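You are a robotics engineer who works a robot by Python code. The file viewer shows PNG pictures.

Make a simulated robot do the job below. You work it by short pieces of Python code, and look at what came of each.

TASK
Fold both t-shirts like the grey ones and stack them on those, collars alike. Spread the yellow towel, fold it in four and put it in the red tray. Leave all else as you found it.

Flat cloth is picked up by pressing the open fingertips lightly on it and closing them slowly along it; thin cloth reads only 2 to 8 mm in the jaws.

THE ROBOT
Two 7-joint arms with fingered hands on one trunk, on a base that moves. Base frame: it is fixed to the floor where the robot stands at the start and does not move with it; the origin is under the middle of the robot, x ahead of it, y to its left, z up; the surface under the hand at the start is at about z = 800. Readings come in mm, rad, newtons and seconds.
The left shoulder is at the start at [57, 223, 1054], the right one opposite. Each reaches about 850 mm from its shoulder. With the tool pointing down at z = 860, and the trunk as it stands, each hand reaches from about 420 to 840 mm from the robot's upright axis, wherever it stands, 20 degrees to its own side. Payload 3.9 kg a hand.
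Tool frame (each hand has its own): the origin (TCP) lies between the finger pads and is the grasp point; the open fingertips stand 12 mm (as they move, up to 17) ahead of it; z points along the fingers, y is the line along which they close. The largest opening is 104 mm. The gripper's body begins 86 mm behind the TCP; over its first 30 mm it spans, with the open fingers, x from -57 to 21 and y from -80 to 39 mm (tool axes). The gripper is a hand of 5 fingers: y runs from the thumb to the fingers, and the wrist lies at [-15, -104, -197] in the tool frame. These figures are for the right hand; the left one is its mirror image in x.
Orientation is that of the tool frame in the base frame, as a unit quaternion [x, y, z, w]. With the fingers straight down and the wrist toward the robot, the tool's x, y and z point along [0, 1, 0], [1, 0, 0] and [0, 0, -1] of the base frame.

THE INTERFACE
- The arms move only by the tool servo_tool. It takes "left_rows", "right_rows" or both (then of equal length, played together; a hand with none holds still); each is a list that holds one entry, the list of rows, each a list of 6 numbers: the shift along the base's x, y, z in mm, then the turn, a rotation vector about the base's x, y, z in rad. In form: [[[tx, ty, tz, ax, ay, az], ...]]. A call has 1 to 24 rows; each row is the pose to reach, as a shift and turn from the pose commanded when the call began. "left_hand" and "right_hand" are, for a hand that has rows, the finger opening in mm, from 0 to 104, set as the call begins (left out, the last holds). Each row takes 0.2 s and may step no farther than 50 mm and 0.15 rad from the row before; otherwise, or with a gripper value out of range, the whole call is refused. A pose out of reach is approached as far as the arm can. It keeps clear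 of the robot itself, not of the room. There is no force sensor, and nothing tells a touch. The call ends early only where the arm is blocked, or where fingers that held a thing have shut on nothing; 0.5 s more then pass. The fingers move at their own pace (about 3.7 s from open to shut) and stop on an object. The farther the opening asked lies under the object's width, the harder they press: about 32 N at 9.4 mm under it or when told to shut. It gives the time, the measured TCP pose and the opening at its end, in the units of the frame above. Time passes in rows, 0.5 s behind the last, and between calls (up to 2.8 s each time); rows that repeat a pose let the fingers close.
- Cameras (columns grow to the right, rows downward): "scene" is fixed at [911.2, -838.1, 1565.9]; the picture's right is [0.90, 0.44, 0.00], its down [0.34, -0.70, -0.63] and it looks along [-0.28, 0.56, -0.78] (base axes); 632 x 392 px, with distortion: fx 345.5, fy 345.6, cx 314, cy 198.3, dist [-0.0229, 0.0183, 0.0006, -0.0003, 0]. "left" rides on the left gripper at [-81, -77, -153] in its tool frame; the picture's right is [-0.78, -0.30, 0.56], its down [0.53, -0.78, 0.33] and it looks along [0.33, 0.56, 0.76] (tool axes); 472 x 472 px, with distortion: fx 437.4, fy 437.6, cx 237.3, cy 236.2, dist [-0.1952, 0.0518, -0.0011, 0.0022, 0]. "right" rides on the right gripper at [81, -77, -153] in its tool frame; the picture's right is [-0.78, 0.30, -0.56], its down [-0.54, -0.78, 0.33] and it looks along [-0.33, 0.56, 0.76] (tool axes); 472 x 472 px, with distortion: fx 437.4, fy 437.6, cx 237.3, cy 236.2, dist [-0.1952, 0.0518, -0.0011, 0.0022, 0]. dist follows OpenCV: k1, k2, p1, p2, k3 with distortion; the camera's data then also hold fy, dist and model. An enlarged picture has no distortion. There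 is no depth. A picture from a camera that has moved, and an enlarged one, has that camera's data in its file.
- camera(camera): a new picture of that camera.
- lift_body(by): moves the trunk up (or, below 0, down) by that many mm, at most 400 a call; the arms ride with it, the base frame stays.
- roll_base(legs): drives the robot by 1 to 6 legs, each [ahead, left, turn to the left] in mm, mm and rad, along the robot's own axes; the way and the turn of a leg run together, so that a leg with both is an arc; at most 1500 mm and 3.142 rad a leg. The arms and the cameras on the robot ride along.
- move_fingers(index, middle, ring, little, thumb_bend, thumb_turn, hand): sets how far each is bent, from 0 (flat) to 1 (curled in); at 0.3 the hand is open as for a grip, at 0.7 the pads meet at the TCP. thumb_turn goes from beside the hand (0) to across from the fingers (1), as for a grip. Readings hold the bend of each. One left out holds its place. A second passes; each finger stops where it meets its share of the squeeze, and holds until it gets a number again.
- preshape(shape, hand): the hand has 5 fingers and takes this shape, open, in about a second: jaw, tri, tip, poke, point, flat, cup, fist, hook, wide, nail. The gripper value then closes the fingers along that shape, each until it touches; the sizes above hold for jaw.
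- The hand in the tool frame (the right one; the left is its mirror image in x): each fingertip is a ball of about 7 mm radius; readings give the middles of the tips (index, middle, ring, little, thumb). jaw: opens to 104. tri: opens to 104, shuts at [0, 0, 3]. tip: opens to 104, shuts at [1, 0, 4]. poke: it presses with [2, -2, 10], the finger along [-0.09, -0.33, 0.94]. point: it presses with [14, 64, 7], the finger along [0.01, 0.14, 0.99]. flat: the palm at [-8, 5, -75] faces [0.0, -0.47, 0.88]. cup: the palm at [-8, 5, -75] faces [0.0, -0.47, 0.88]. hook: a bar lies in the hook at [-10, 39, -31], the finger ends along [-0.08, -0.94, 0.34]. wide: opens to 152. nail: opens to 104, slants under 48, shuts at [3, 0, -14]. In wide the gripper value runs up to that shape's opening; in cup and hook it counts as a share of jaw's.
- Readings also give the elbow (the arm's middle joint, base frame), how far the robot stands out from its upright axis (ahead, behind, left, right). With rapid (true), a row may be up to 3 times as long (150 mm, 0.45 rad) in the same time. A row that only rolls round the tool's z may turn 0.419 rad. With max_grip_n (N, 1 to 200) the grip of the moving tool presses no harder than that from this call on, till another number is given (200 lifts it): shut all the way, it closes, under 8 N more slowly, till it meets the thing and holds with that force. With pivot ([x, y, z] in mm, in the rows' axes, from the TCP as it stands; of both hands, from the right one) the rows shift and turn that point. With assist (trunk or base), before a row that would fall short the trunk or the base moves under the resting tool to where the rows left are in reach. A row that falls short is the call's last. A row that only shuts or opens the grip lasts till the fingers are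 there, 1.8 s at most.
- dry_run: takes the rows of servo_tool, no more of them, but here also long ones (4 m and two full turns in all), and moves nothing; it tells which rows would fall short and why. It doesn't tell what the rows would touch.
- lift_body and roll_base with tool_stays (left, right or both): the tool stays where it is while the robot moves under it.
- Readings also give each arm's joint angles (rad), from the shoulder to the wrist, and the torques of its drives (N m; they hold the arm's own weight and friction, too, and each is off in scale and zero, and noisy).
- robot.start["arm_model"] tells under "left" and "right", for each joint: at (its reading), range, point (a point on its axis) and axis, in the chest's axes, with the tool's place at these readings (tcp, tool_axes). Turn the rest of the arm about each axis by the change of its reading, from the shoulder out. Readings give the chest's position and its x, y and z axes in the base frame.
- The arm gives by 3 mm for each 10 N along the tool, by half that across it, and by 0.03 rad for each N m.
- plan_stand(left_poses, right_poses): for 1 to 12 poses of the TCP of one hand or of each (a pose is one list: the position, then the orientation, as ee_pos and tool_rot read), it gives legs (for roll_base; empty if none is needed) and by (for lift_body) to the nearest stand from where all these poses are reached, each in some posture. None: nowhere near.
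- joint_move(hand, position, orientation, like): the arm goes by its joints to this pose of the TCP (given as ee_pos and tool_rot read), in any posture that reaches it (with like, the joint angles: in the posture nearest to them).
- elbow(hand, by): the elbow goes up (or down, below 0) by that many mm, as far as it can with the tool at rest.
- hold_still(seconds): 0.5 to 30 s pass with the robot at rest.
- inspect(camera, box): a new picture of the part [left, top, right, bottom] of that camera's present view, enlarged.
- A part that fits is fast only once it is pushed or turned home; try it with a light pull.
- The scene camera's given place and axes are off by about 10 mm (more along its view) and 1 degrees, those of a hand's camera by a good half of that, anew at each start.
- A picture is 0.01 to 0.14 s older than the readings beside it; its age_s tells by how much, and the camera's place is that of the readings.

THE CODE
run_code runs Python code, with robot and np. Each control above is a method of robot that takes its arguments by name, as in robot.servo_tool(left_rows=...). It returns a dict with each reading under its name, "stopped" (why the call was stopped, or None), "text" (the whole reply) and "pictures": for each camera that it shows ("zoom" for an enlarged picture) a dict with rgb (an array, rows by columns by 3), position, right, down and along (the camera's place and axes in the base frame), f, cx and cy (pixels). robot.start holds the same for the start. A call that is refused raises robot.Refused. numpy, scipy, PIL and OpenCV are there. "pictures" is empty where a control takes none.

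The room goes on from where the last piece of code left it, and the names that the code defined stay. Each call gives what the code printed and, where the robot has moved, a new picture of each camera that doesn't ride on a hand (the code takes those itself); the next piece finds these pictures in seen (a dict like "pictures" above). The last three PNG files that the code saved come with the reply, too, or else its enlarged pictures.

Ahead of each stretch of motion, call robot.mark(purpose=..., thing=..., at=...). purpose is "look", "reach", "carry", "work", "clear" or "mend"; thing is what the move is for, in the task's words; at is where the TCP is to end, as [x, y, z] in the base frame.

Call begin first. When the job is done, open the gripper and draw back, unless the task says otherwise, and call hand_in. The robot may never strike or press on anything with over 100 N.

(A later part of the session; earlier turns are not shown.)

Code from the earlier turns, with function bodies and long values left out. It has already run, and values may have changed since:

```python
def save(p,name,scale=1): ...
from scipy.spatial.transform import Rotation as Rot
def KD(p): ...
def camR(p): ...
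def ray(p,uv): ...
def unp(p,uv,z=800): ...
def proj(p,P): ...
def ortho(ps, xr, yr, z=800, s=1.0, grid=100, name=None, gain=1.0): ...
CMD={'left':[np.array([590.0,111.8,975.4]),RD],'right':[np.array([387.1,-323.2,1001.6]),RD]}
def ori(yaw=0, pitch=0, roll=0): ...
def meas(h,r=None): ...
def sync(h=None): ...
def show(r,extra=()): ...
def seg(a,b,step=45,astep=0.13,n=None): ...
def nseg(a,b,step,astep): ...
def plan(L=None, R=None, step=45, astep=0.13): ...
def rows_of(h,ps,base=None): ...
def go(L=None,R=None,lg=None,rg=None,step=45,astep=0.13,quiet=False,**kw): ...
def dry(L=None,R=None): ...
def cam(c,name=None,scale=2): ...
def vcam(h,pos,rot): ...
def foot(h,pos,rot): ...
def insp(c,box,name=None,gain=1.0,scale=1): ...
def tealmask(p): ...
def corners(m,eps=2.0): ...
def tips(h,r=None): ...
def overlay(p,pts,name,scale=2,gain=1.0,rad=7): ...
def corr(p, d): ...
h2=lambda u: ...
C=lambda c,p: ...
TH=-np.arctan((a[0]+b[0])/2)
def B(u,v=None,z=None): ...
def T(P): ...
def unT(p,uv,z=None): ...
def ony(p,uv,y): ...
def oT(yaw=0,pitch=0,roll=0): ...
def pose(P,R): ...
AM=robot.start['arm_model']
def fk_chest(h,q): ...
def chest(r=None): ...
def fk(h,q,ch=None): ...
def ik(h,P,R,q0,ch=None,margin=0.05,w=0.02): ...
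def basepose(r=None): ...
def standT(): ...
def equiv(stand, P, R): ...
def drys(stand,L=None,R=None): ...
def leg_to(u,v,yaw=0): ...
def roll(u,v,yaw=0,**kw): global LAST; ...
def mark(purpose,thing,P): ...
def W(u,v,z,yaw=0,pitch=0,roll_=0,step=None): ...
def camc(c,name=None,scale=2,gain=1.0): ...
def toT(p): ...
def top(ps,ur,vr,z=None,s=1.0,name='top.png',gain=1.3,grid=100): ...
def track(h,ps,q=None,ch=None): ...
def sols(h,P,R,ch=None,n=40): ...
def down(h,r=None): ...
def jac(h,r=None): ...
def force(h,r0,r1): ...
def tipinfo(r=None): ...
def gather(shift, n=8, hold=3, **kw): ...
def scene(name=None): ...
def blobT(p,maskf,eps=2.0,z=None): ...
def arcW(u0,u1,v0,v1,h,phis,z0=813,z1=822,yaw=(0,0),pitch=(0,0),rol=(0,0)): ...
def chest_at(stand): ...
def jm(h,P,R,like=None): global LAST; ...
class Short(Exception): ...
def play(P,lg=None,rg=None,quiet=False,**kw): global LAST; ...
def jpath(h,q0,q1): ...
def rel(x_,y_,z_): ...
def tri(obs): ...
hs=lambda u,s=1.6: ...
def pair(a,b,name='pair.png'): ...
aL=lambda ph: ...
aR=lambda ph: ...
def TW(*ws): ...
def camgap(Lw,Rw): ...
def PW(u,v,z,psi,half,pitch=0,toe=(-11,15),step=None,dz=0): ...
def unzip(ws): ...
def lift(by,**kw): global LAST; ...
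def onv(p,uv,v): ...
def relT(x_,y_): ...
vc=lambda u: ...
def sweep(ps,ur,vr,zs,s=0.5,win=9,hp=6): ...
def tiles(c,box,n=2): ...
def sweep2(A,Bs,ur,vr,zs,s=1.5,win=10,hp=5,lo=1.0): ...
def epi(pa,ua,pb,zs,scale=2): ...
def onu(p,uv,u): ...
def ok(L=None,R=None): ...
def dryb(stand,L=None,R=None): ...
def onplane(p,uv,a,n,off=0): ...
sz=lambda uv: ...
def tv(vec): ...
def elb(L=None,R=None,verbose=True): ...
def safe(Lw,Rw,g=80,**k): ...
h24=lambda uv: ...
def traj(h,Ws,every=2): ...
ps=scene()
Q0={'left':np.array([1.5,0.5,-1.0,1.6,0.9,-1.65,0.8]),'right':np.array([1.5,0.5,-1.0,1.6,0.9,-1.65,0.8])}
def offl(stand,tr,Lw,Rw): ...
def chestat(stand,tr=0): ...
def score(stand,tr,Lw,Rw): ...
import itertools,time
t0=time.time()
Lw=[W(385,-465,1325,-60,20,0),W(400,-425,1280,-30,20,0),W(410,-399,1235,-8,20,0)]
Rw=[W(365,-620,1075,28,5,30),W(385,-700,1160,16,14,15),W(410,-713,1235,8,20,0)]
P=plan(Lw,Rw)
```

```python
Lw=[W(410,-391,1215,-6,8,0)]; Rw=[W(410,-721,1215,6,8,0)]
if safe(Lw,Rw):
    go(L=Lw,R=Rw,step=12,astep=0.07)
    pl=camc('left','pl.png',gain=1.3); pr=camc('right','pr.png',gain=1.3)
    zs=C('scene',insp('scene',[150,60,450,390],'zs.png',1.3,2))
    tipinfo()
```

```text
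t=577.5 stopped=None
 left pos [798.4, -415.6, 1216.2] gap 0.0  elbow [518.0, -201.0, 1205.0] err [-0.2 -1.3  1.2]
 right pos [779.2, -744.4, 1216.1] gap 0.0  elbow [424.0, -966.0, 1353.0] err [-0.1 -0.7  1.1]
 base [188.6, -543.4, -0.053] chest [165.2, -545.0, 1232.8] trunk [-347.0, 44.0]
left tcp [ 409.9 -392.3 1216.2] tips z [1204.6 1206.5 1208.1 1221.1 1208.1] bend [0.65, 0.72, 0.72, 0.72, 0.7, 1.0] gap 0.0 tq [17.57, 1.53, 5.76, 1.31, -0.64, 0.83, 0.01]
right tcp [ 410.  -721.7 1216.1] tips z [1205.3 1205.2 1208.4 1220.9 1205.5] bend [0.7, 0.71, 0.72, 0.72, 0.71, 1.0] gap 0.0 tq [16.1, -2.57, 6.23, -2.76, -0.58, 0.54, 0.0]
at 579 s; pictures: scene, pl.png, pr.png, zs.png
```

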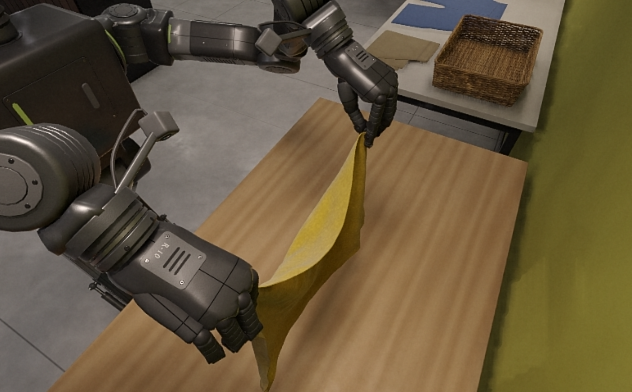

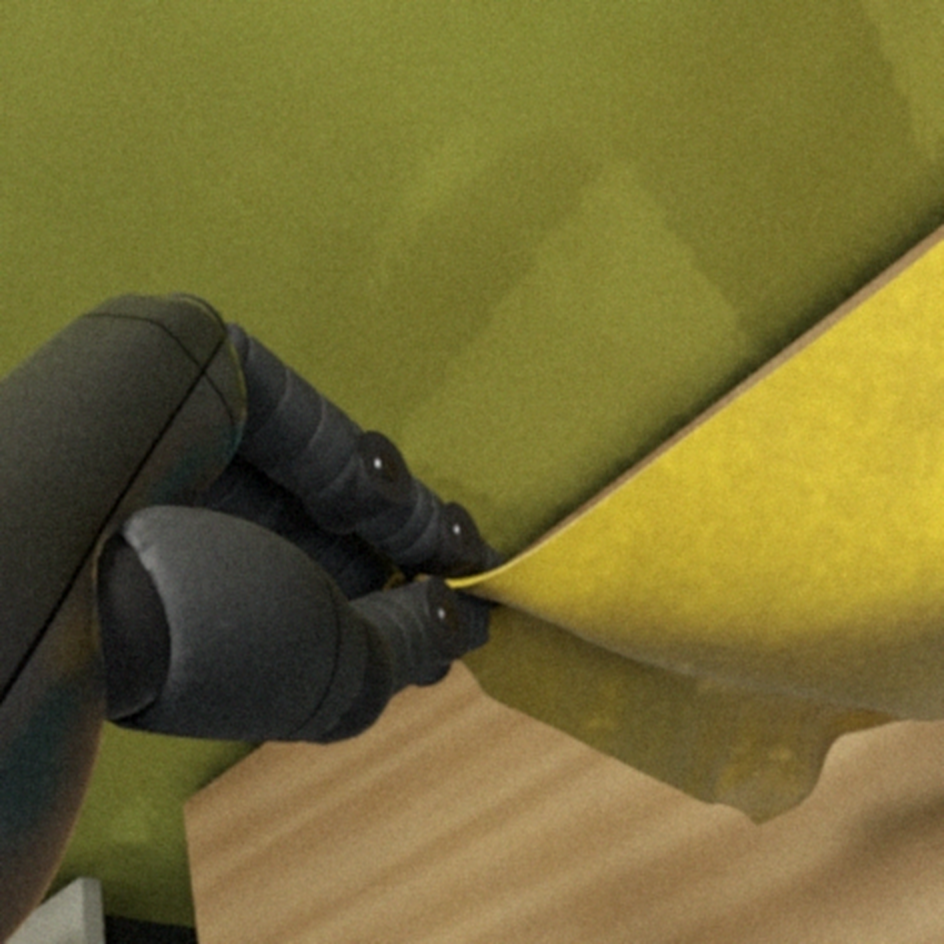

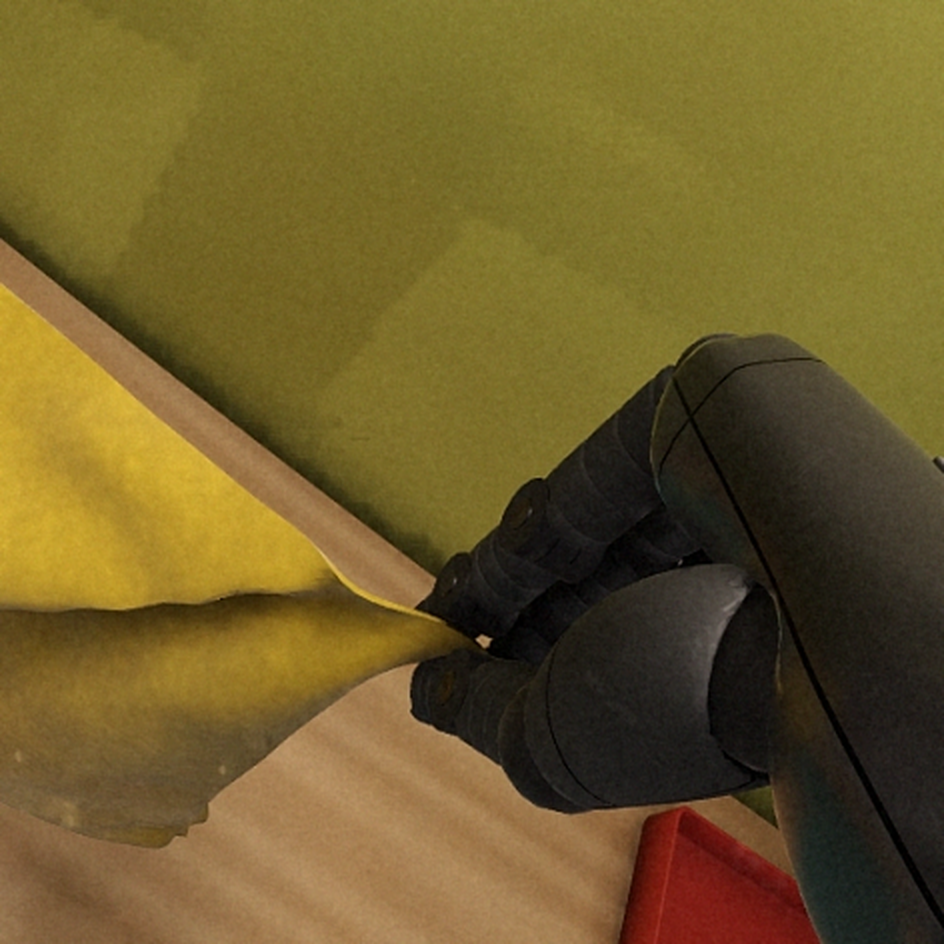

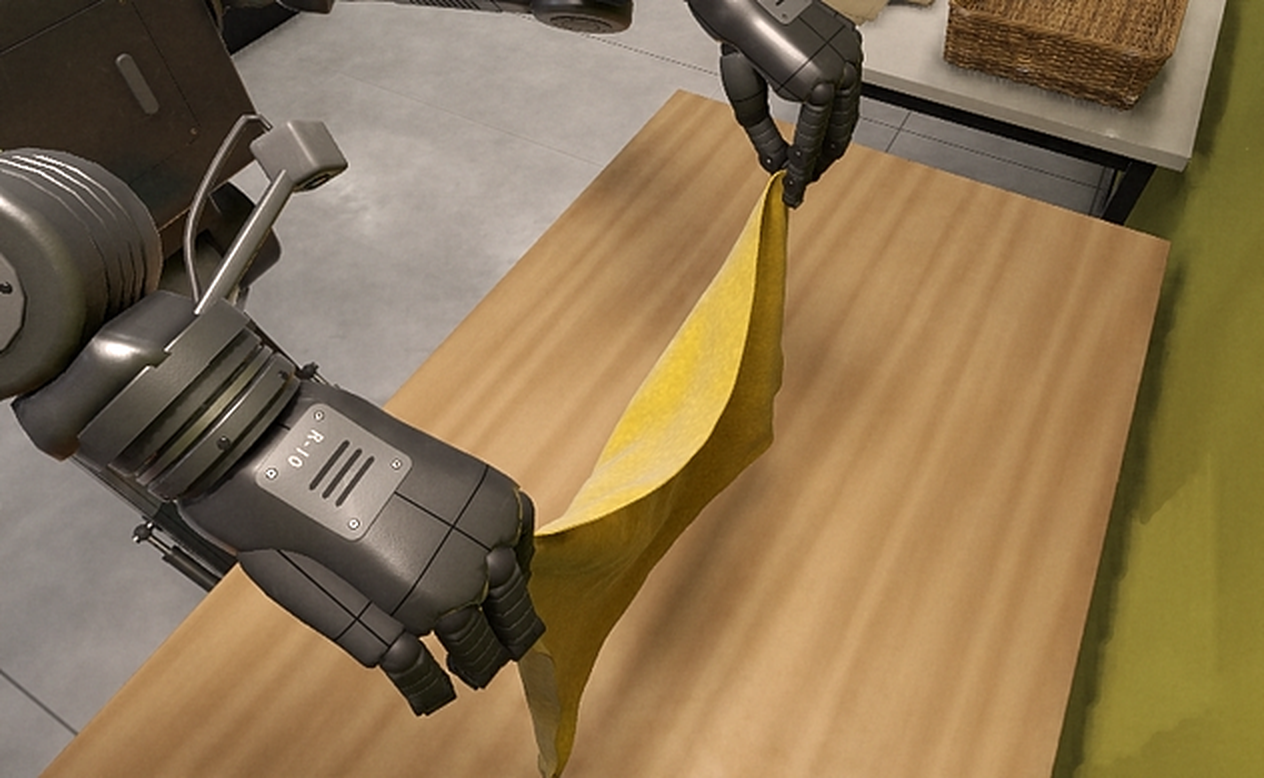

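```python
def curve_tri(pa,uva,pb,curve):
    c=np.array(curve,float); cs=np.vstack([np.linspace(c[i],c[i+1],12) for i in range(len(c)-1)])
    best=min(((tri([(pa,h2(uva)),(pb,h2(x))])) for x in cs),key=lambda t:t[1][0]); return best
cl=[(490,572),(520,555),(600,498),(700,422),(800,345),(940,240)]
cr=[(420,612),(360,593),(330,570),(300,535),(200,452),(100,367),(0,283)]
pts=[]
for uv in [(762,205),(757,250),(750,320),(742,370),(725,415),(700,450),(665,483),(630,505),(580,524),(550,532)]:
    a=curve_tri(zs,uv,pl,cl); b=curve_tri(zs,uv,pr,cr); print(uv,a,b)
print('C',tri([(pl,h2((758,824))),(zs,h2((772,440)))]))
zb=C('scene',insp('scene',[220,300,330,391],'zb.png',1.4,2))
zrb=C('right',insp('right',[20,340,160,471],'zrb.png',1.5,2))
zlb=C('left',insp('left',[300,310,471,471],'zlb.png',1.5,2))
```

```text
(762, 205) (array([ 406.8, -430.6, 1224.5]), [0.1, 0.1]) (array([ 416.2, -568.4, 1281.1]), [59.9, 59.9])
(757, 250) (array([ 416.7, -456.8, 1211.7]), [0.4, 0.4]) (array([ 422.6, -566.9, 1259.2]), [51.5, 51.5])
(750, 320) (array([ 431.8, -497. , 1193.1]), [0.1, 0.1]) (array([ 433.9, -566.2, 1223.7]), [37.2, 37.2])
(742, 370) (array([ 440.8, -525.8, 1181.1]), [0.0, 0.0]) (array([ 441.6, -568.3, 1199.2]), [25.4, 25.4])
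(725, 415) (array([ 446.9, -541.5, 1163.7]), [8.9, 8.9]) (array([ 444.9, -574.7, 1181.9]), [12.5, 12.5])
(700, 450) (array([ 448. , -553.8, 1151.2]), [20.3, 20.3]) (array([ 442.6, -584.9, 1175.3]), [0.3, 0.3])
(665, 483) (array([ 445.2, -567.6, 1143. ]), [34.2, 34.2]) (array([ 437. , -616.2, 1181.8]), [0.5, 0.5])
(630, 505) (array([ 439.4, -578.6, 1141.7]), [46.5, 46.5]) (array([ 429.5, -640.2, 1190.5]), [0.4, 0.4])
(580, 524) (array([ 428.3, -591.1, 1147.5]), [62.1, 62.1]) (array([ 417.4, -666.9, 1205. ]), [0.1, 0.1])
(550, 532) (array([ 421.2, -597.5, 1153.4]), [70.6, 70.6]) (array([ 409.9, -680.2, 1213.5]), [0.2, 0.2])
C (array([ 431.4, -357.4,  870.7]), [16.3, 16.3])
at 584 s; pictures: zb.png, zrb.png, zlb.png
```

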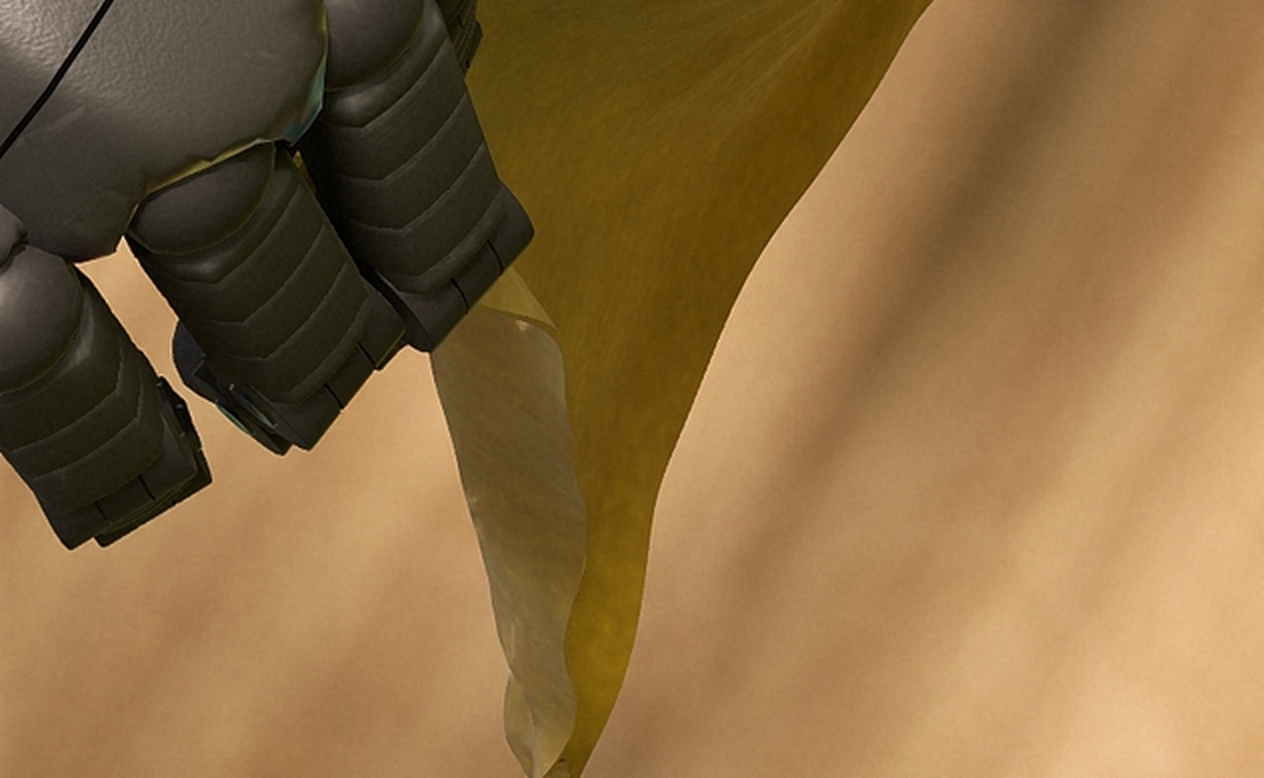

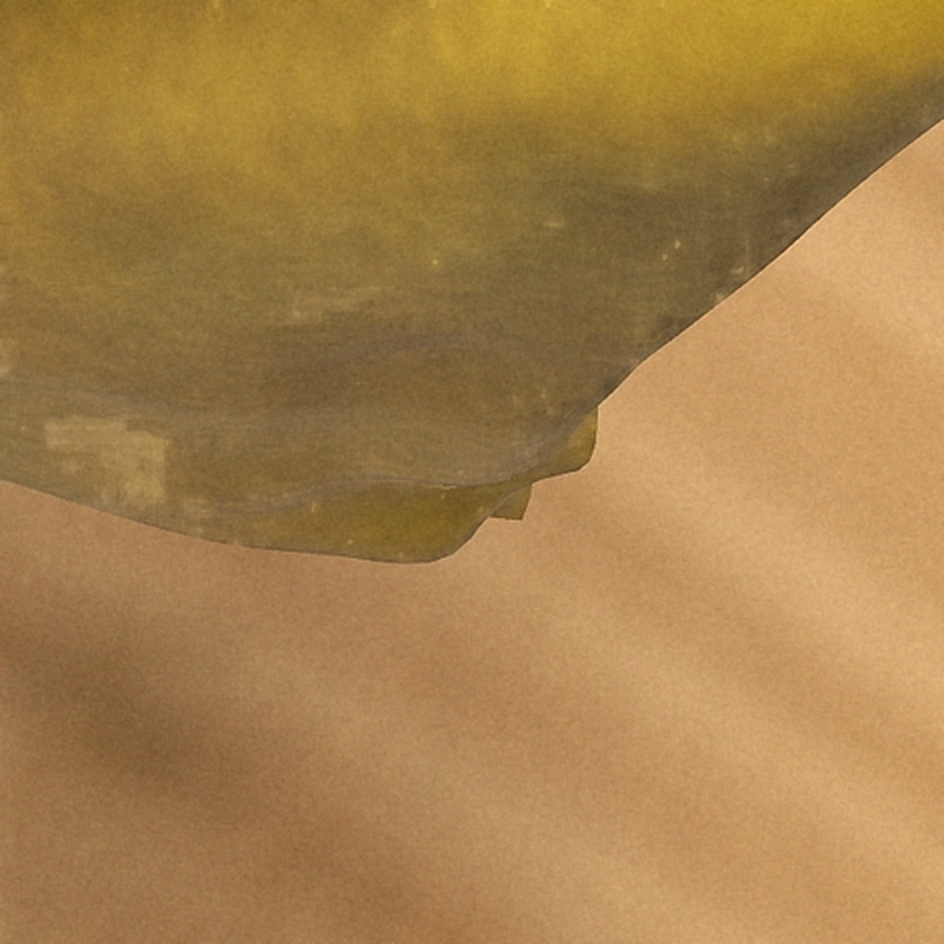

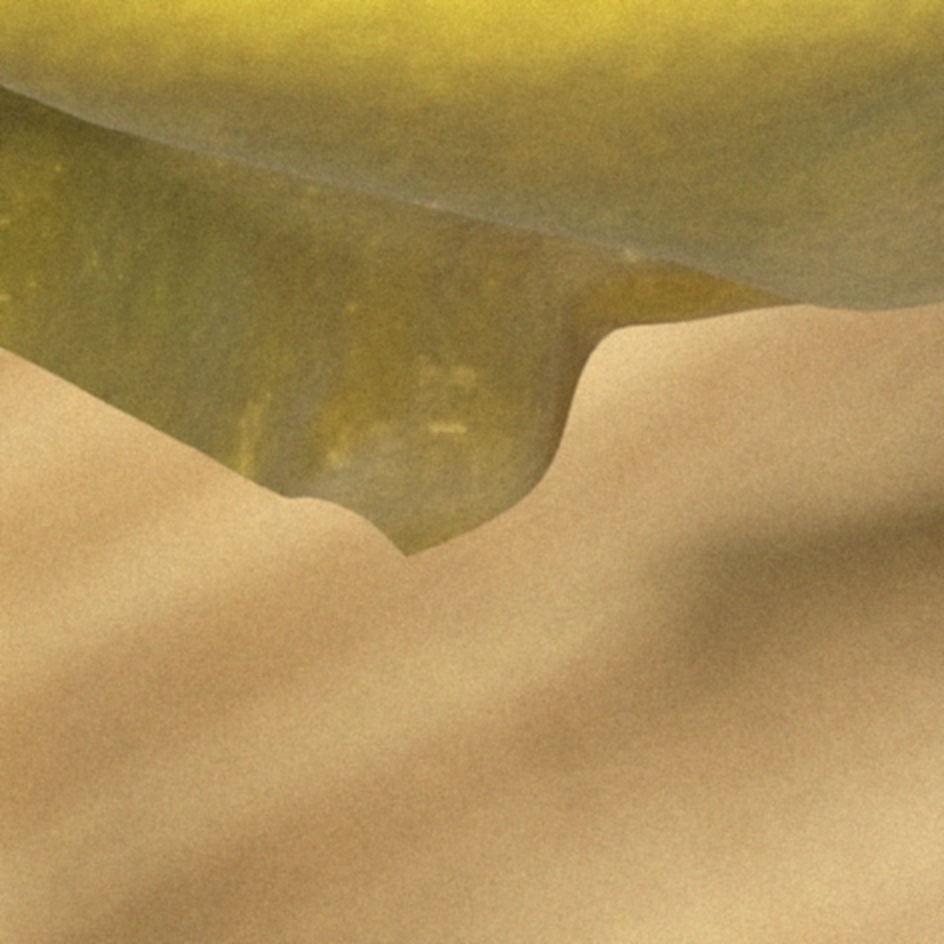

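```python
Lw=[W(410,-379,1215,-4,10,0)]; Rw=[W(410,-733,1215,4,10,0)]
if safe(Lw,Rw):
    go(L=Lw,R=Rw,step=5)
    pl=camc('left','pl.png',gain=1.3); pr=camc('right','pr.png',gain=1.3)
    zs=C('scene',insp('scene',[150,60,450,390],'zs.png',1.3,2))
    tipinfo()
```

```text
t=587.6 stopped=None
 left pos [799.4, -404.0, 1216.2] gap 0.0  elbow [512.0, -189.0, 1203.0] err [ 0.1 -1.7  1.2]
 right pos [777.9, -756.7, 1216.3] gap 0.0  elbow [417.0, -975.0, 1351.0] err [-0.7 -1.   1.3]
 base [188.6, -543.4, -0.053] chest [164.9, -545.1, 1234.1] trunk [-347.0, 44.0]
left tcp [ 410.2 -380.7 1216.2] tips z [1205.  1206.4 1208.  1221.  1208.1] bend [0.65, 0.72, 0.72, 0.72, 0.7, 1.0] gap 0.0 tq [17.05, 1.06, 6.1, 1.31, -0.62, 0.73, 0.05]
right tcp [ 409.4 -734.  1216.3] tips z [1205.6 1205.5 1208.5 1221.1 1205.5] bend [0.7, 0.71, 0.72, 0.72, 0.71, 1.0] gap 0.0 tq [16.33, -3.53, 6.42, -3.12, -0.43, 0.46, -0.02]
at 589 s; pictures: scene, pl.png, pr.png, zs.png
```

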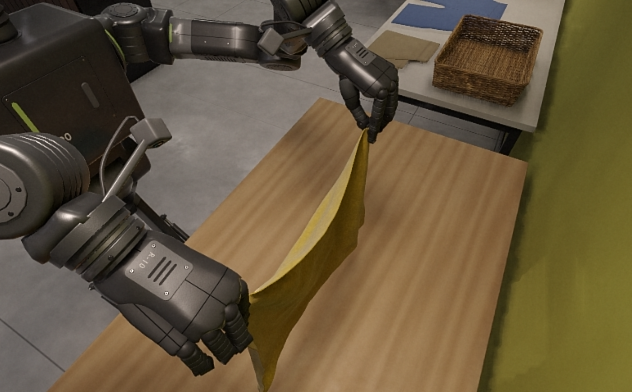

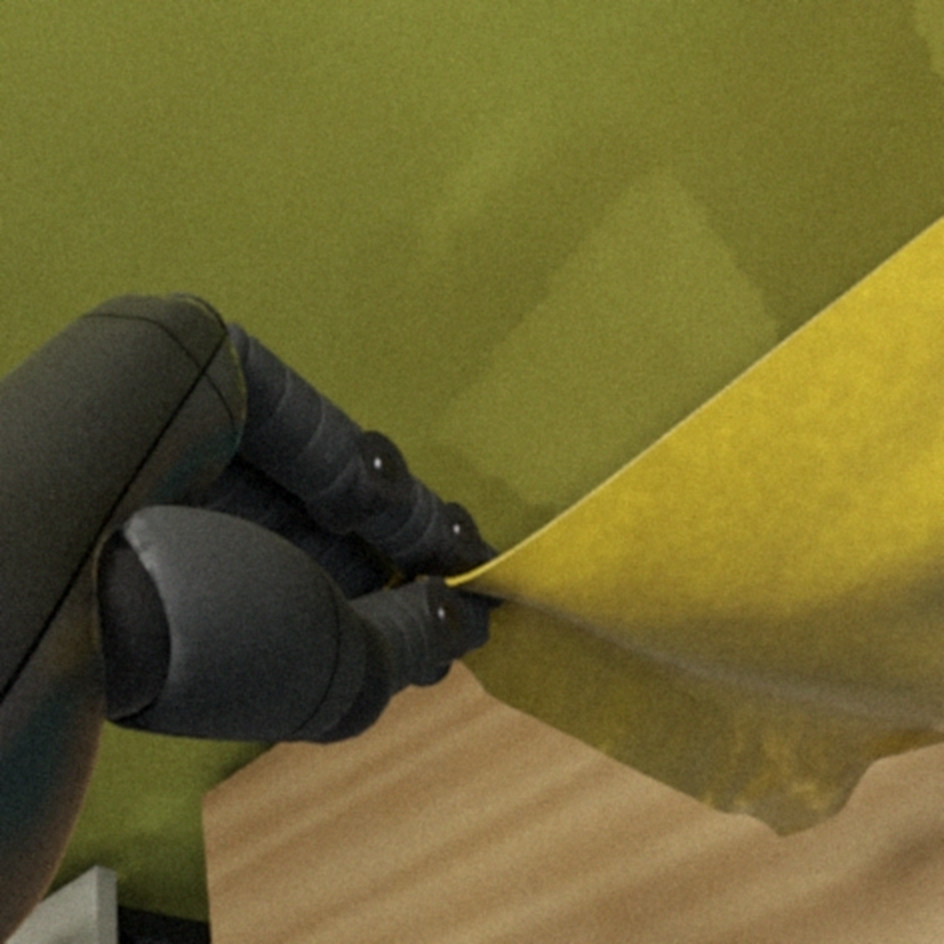

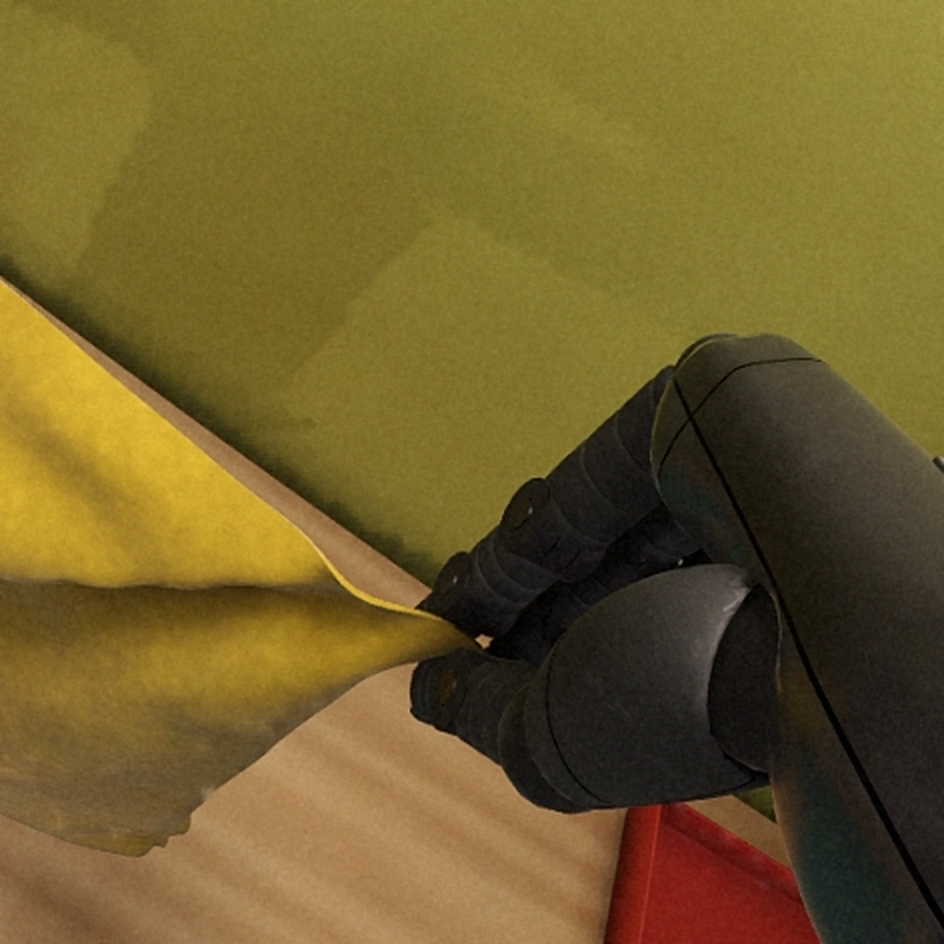

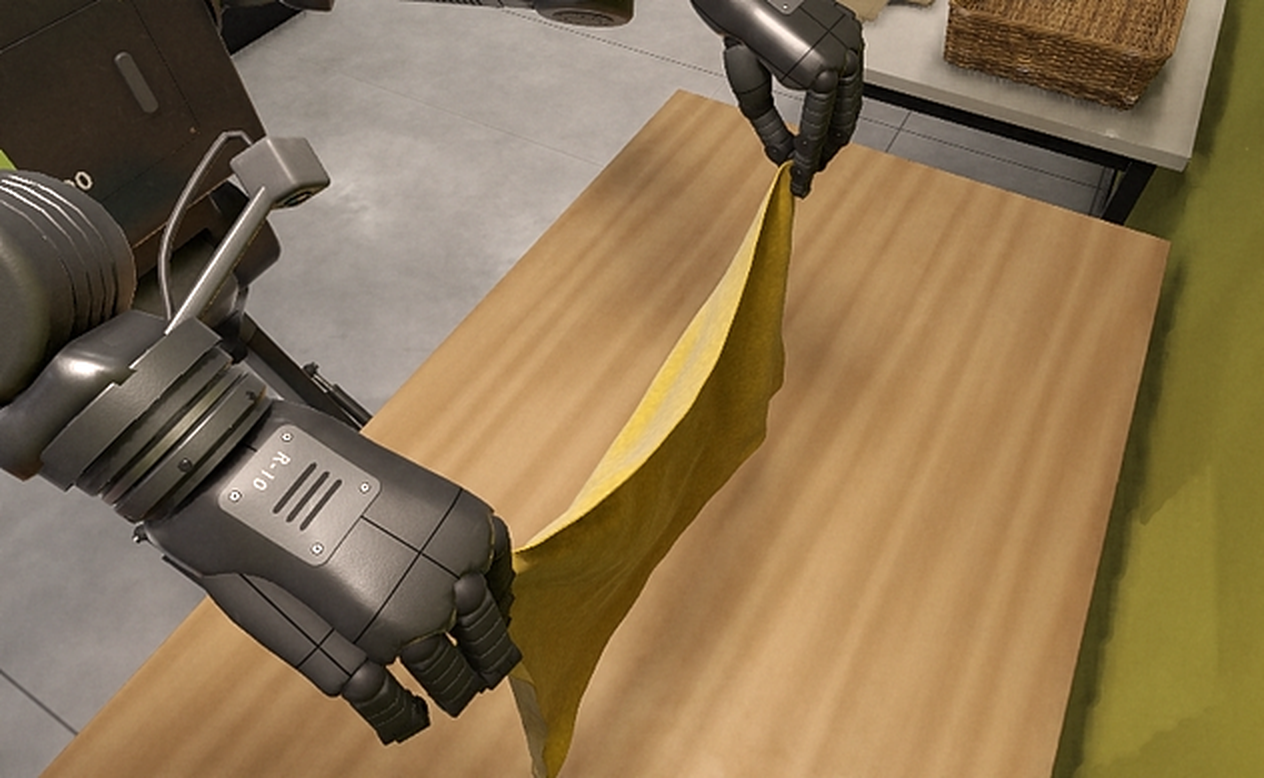

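```python
zc=C('scene',insp('scene',[320,200,400,280],'zc.png',1.4,2))
for w in [(775,392),(765,437),(783,378),(770,402)]:
    print(w,tri([(pl,h2((783,835))),(zs,h2(w))]),tri([(pl,h2((875,762))),(zs,h2(w))]))
cb=[(765,437),(720,490),(685,527),(650,575),(620,615),(595,670),(575,730),(560,775)]
for uv in [(830,820),(875,762),(940,742)]: print('L',curve_tri(pl,uv,zs,[(783,378),(770,402)]+cb))
for uv in [(0,818),(70,845),(140,855),(165,845)]: print('R',curve_tri(pr,uv,zs,cb))
```

```text
(775, 392) (array([ 418.1, -361.9,  940.8]), [3.9, 3.9]) (array([ 420.2, -410.9,  994.3]), [10.1, 10.1])
(765, 437) (array([ 426.6, -359.8,  878.7]), [19.1, 19.1]) (array([ 428.8, -412.7,  937.9]), [1.6, 1.6])
(783, 378) (array([ 417.9, -360.9,  957.2]), [2.5, 2.5]) (array([ 419.8, -409.3, 1009.9]), [15.5, 15.5])
(770, 402) (array([ 418.6, -362.6,  929. ]), [8.3, 8.3]) (array([ 420.9, -412.1,  982.9]), [6.5, 6.5])
L (array([ 417.1, -380.9,  939. ]), [0.2, 0.2])
L (array([ 427.3, -412.6,  946.3]), [0.1, 0.1])
L (array([ 422.9, -440.5,  938.4]), [0.7, 0.7])
R (array([ 399.2, -688.4,  900.5]), [0.5, 0.5])
R (array([ 406.3, -725.3,  894.1]), [0.5, 0.5])
R (array([ 412.2, -742.7,  940.8]), [7.8, 7.8])
R (array([ 416.3, -745.5,  963.2]), [8.5, 8.5])
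at 592 s; pictures: zc.png
```

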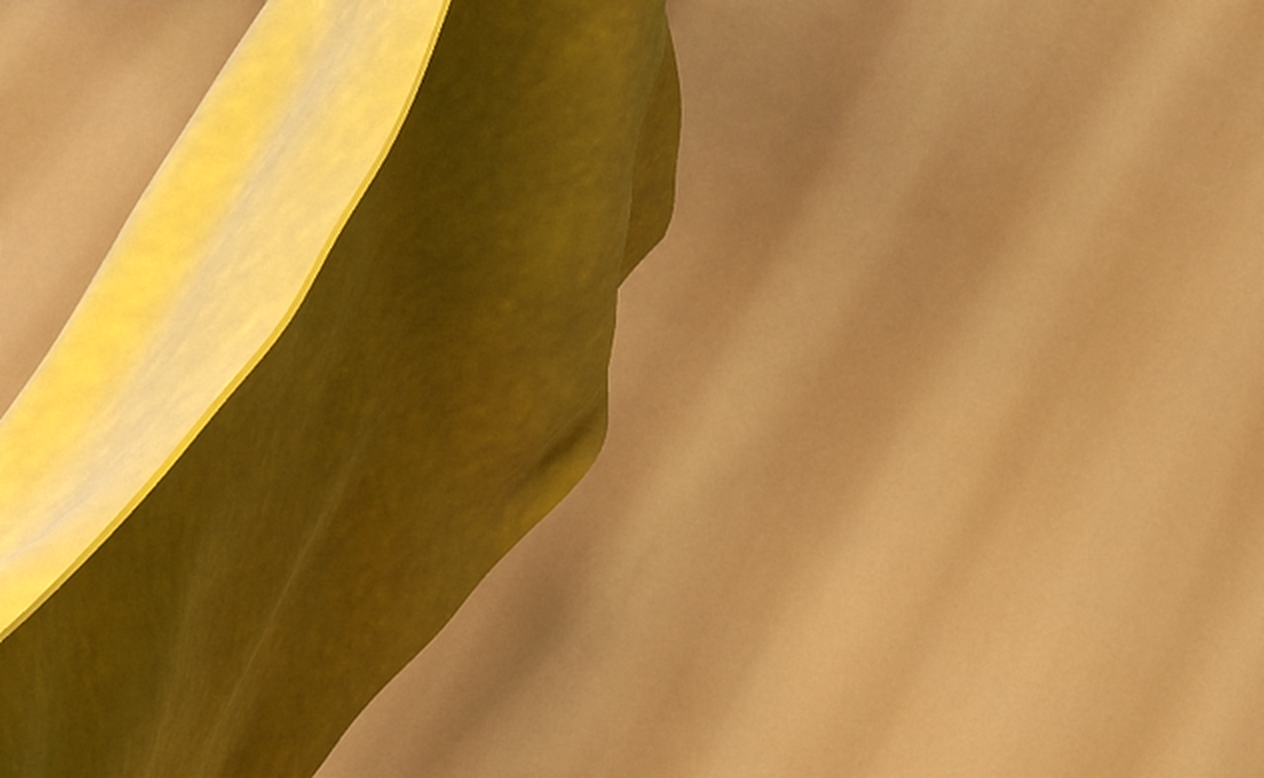

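```python
psi=-38; f=np.array([np.cos(np.radians(psi)),np.sin(np.radians(psi))]); n=np.array([-f[1],f[0]])
M=np.array([303,-595.]); E=M-145*f; S1=(-175,-265,-30)
prof=[(0,348),(35,324),(140,256),(210,200),(265,150),(312,100),(350,54),(375,24)]
def laypath(E,half=178): return [PW(*(E+(375-x)*f),800+h,psi,half,30+5*x/375,(-4,4)) for x,h in prof]
Lw,Rw=unzip(laypath(E)); offl(S1,170,Lw,Rw)
Lw,Rw=unzip([PW(*(M-150*f),809,psi,185,0,(-15,15)),PW(*(M+150*f),822,psi,185,30,(-15,15))]); offl(S1,30,Lw,Rw)
M1=M+80*f
Lw,Rw=unzip([PW(*(M1-187*n),809,psi+90,68,0,(-28,28)),PW(*(M1+187*n),825,psi+90,68,25,(-28,28))])
print([(score((-165,v,30),30,Lw,Rw),v) for v in (-800,-840,-880,-920,-960,-1000)])
print(proj(ps,[B(*(M+a*160*f+b*200*n),800) for a in (-1,1) for b in (-1,1)]))
```

```text
left [ 594. -596. 1148.] [ 1.65  0.05 -1.8   0.34  1.65 -0.41  0.17] err 18.1 0.02 elb 1252
left [ 566. -575. 1124.] [ 1.77  0.2  -2.09  0.74  1.28 -0.32  0.84] err 0.0 0.0 elb 1283
left [ 484. -510. 1056.] [ 1.69  0.55 -1.95  1.45  0.34 -0.62  1.59] err 0.1 0.0 elb 1258
left [ 428. -467. 1000.] [ 1.55  0.69 -1.92  1.72  0.06 -0.79  1.74] err 0.0 0.0 elb 1217
left [ 385. -433.  950.] [ 1.4   0.77 -1.93  1.87 -0.16 -0.91  1.83] err 0.0 0.0 elb 1182
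left [ 348. -404.  900.] [ 1.26  0.8  -1.95  1.93 -0.37 -0.99  1.92] err 0.1 0.0 elb 1149
left [ 318. -381.  854.] [ 1.12  0.81 -1.98  1.93 -0.55 -1.06  2.01] err 0.0 0.0 elb 1120
left [ 298. -365.  824.] [ 1.04  0.8  -2.01  1.9  -0.66 -1.1   2.07] err 0.0 0.0 elb 1101
right [ 375. -877. 1148.] [ 1.4   0.45 -1.01  0.95  0.55 -0.82  0.62] err 0.1 0.0 elb 1190
right [ 347. -855. 1124.] [ 1.3   0.56 -1.01  1.2   0.46 -0.89  0.76] err 0.1 0.0 elb 1165
right [ 264. -791. 1056.] [ 1.03  0.77 -1.    1.73  0.22 -1.03  1.07] err 0.1 0.0 elb 1114
right [ 209. -748. 1000.] [ 0.82  0.86 -1.02  1.96  0.01 -1.09  1.25] err 0.0 0.0 elb 1086
right [ 166. -714.  950.] [ 0.64  0.9  -1.06  2.08 -0.22 -1.12  1.39] err 0.0 0.0 elb 1065
right [ 129. -685.  900.] [ 0.47  0.91 -1.11  2.11 -0.45 -1.14  1.52] err 0.1 0.0 elb 1045
right [  99. -661.  854.] [ 0.34  0.89 -1.15  2.08 -0.65 -1.14  1.63] err 0.0 0.0 elb 1029
right [  79. -646.  824.] [ 0.26  0.87 -1.19  2.04 -0.78 -1.15  1.71] err 0.0 0.0 elb 1018
camgap [214, 214, 215, 215, 215, 215, 215, 215]
left [ 299. -357.  809.] [ 1.02  0.91 -1.04  2.18  0.78 -1.27  0.75] err 0.0 0.0 elb 956
left [ 535. -542.  822.] [ 1.18  0.44 -1.04  1.12  0.71 -0.46  0.34] err 0.1 0.0 elb 941
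right [  71. -648.  809.] [ 0.91  1.11 -1.02  2.4   0.65 -1.37  1.08] err 0.0 0.0 elb 978
right [ 307. -833.  822.] [ 1.02  0.76 -0.96  1.48  0.34 -0.62  0.83] err 0.1 0.0 elb 937
camgap [253, 288]
[((np.float64(0.06), 944), -800), ((np.float64(0.06), 927), -840), ((-1, 0), -880), ((-1, 0), -920), ((-1, 0), -960), ((-1, 0), -1000)]
[[169.72 286.94]
 [320.55 232.24]
 [194.68 432.54]
 [380.34 345.18]]
at 592 s; pictures: none, as the robot has not moved
```

```python
for psi,Mu in ((-38,303),(-45,305),(-52,305)):
    f=np.array([np.cos(np.radians(psi)),np.sin(np.radians(psi))]); n=np.array([-f[1],f[0]])
    M=np.array([Mu,-620.]); M1=M+80*f
    Lw,Rw=unzip([PW(*(M1-187*n),809,psi+90,68,3,(-26,26)),PW(*(M1+180*n),825,psi+90,68,30,(-22,22))])
    res=[(score((u,v,hd),tr,Lw,Rw),u,v,hd,tr) for (u,hd) in ((-165,30),(-185,40),(-195,48)) for v in (-840,-880,-920,-960,-1000,-1040) for tr in (0,50)]
    print(psi,'F2',sorted(res,reverse=True)[:3])
    E=M-145*f
    Lw,Rw=unzip(laypath(E)); Lw=[Lw[0],Lw[-1]]; Rw=[Rw[0],Rw[-1]]
    Lf,Rf=unzip([PW(*(M-150*f),809,psi,185,0,(-15,15)),PW(*(M+150*f),822,psi,185,30,(-15,15))])
    res=[(min(score((u,v,hd),170,Lw,Rw),score((u,v,hd),40,Lf,Rf)),u,v,hd) for (u,hd) in ((-165,-30),(-175,-35),(-185,-40),(-195,-48)) for v in (-225,-260,-300,-340,-380)]
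    print(psi,'F1',sorted(res,reverse=True)[:3])
```

```text
-38 F2 [((np.float64(0.25), 943), -185, -920, 40, 50), ((np.float64(0.24), 945), -185, -880, 40, 50), ((np.float64(0.21), 916), -185, -960, 40, 0)]
-38 F1 [((np.float64(0.19), 989), -185, -300, -40), ((np.float64(0.18), 940), -175, -300, -35), ((np.float64(0.17), 937), -185, -340, -40)]
-45 F2 [((np.float64(0.25), 911), -185, -1000, 40, 0), ((np.float64(0.24), 939), -185, -960, 40, 50), ((np.float64(0.22), 938), -185, -920, 40, 50)]
-45 F1 [((np.float64(0.24), 926), -195, -380, -48), ((np.float64(0.22), 974), -195, -340, -48), ((np.float64(0.18), 933), -185, -340, -40)]
-52 F2 [((np.float64(0.24), 932), -165, -960, 30, 50), ((np.float64(0.17), 939), -165, -1000, 30, 50), ((np.float64(0.17), 934), -185, -960, 40, 50)]
-52 F1 [((np.float64(0.22), 927), -195, -340, -48), ((np.float64(0.13), 923), -195, -380, -48), ((np.float64(0.11), 972), -185, -340, -40)]
at 592 s; pictures: none, as the robot has not moved
```

```python
psi=-42; f=np.array([np.cos(np.radians(psi)),np.sin(np.radians(psi))]); n=np.array([-f[1],f[0]])
M=np.array([303,-565.]); E=M-145*f; S1=(-192,-265,-40)
Lw,Rw=unzip(laypath(E)); print(score(S1,170,Lw,Rw)); offl(S1,170,[Lw[0],Lw[-1]],[Rw[0],Rw[-1]])
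Lf,Rf=unzip([PW(*(M-150*f),809,psi,185,0,(-15,15)),PW(*(M+150*f),822,psi,185,30,(-15,15))]); print(score(S1,40,Lf,Rf))
print(leg_to(*S1))
```

```text
(np.float64(0.24), 986)
left [ 593. -587. 1148.] [ 1.46  0.37 -0.95  0.64  0.92 -0.64  0.11] err 0.0 0.0 elb 1206
left [ 314. -336.  824.] [-0.12  0.91 -0.58  1.95 -0.76 -0.55  1.59] err 0.0 0.0 elb 1023
right [ 355. -851. 1148.] [ 1.47  0.14 -1.08  0.74  0.49 -0.79  0.7 ] err 0.0 0.0 elb 1207
right [  76. -600.  824.] [ 0.46  0.61 -1.39  1.94 -0.74 -1.26  1.61] err 0.0 0.0 elb 982
camgap [214, 215]
(np.float64(0.23), 940)
[-101.27277556791994, 278.79854277500783, -0.7036331396161324]
at 592 s; pictures: none, as the robot has not moved
```

```python
mark('work','spread the yellow towel on the table',(*E,824))
roll(*S1)
print([T(CMD[h][0]).round(1) for h in CMD])
Lw,Rw=unzip(laypath(E,179)); print(safe(Lw,Rw))
pl=camc('left','pl.png',gain=1.3); pr=camc('right','pr.png',gain=1.3)
```

```text
t=595.2 stopped=None
 left pos [764.4, -541.7, 1216.0] gap 0.0  elbow [684.0, -192.0, 1203.0] err [0. 0. 0.]
 right pos [520.4, -797.7, 1215.9] gap 0.0  elbow [103.0, -731.0, 1351.0] err [0. 0. 0.]
 base [205.8, -256.0, -0.765] chest [188.9, -239.6, 1234.1] trunk [-348.0, 43.0]
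stand (array([-191. , -267.6]), np.float64(-40.48))
[array([ 383.3, -520.2, 1216. ]), array([ 154.7, -790. , 1215.9])]
True
at 596 s; pictures: scene, pl.png, pr.png
```

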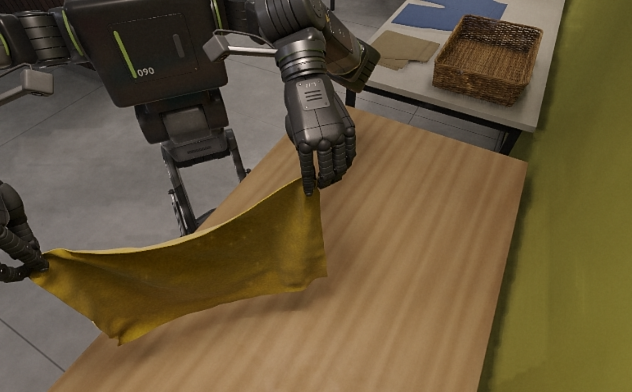

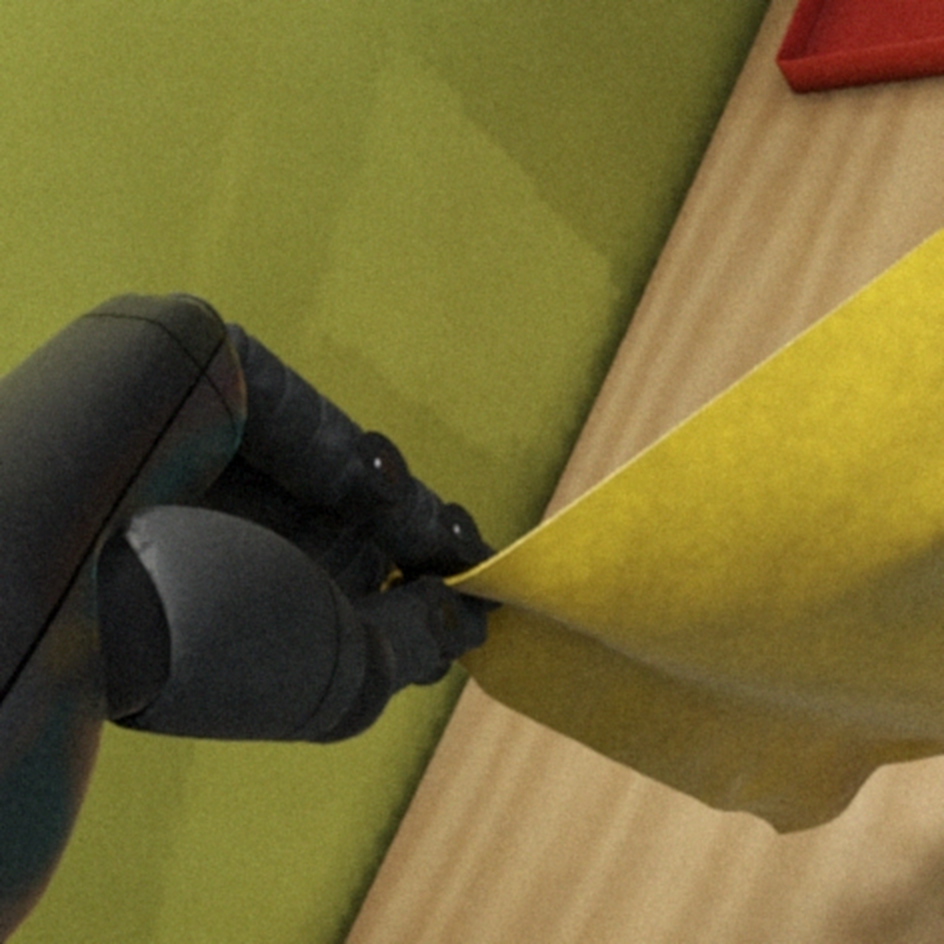

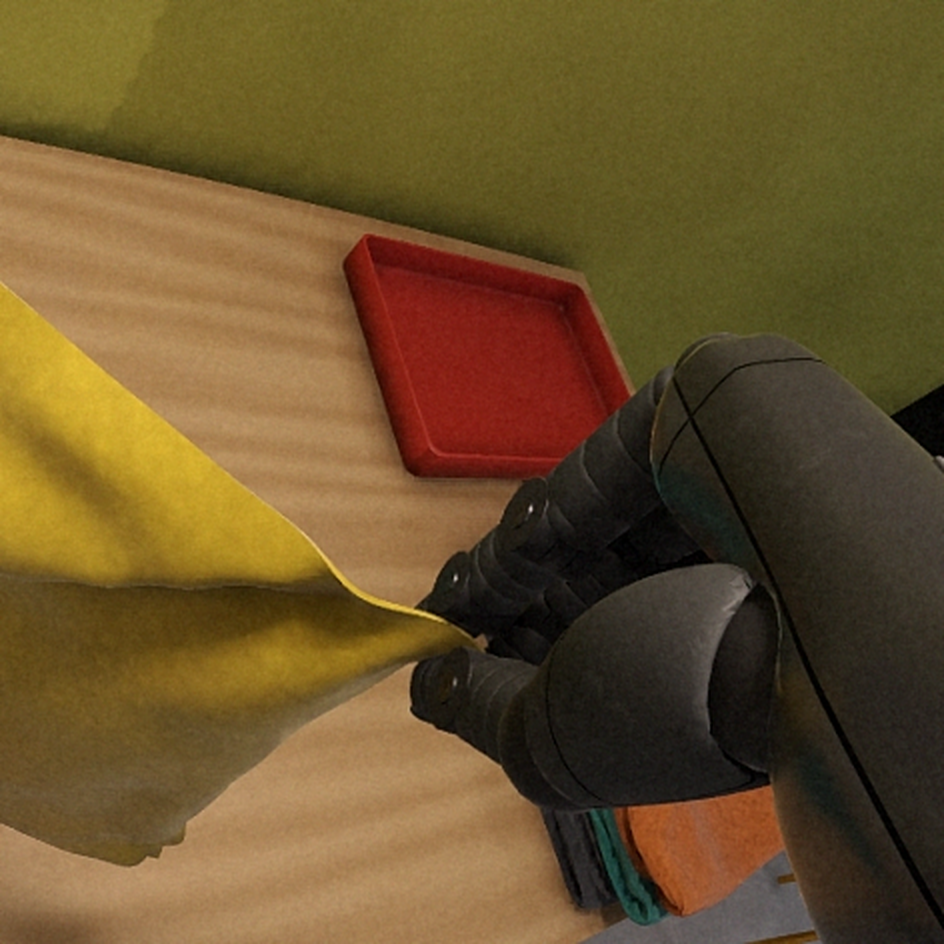

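```python
zs=C('scene',insp('scene',[20,165,350,370],'zs.png',1.5,2))
zb=C('scene',insp('scene',[40,270,180,360],'zb.png',1.6,2))
pr=camc('right'); pl=camc('left')
```

```text
at 601 s; pictures: zs.png, zb.png
```

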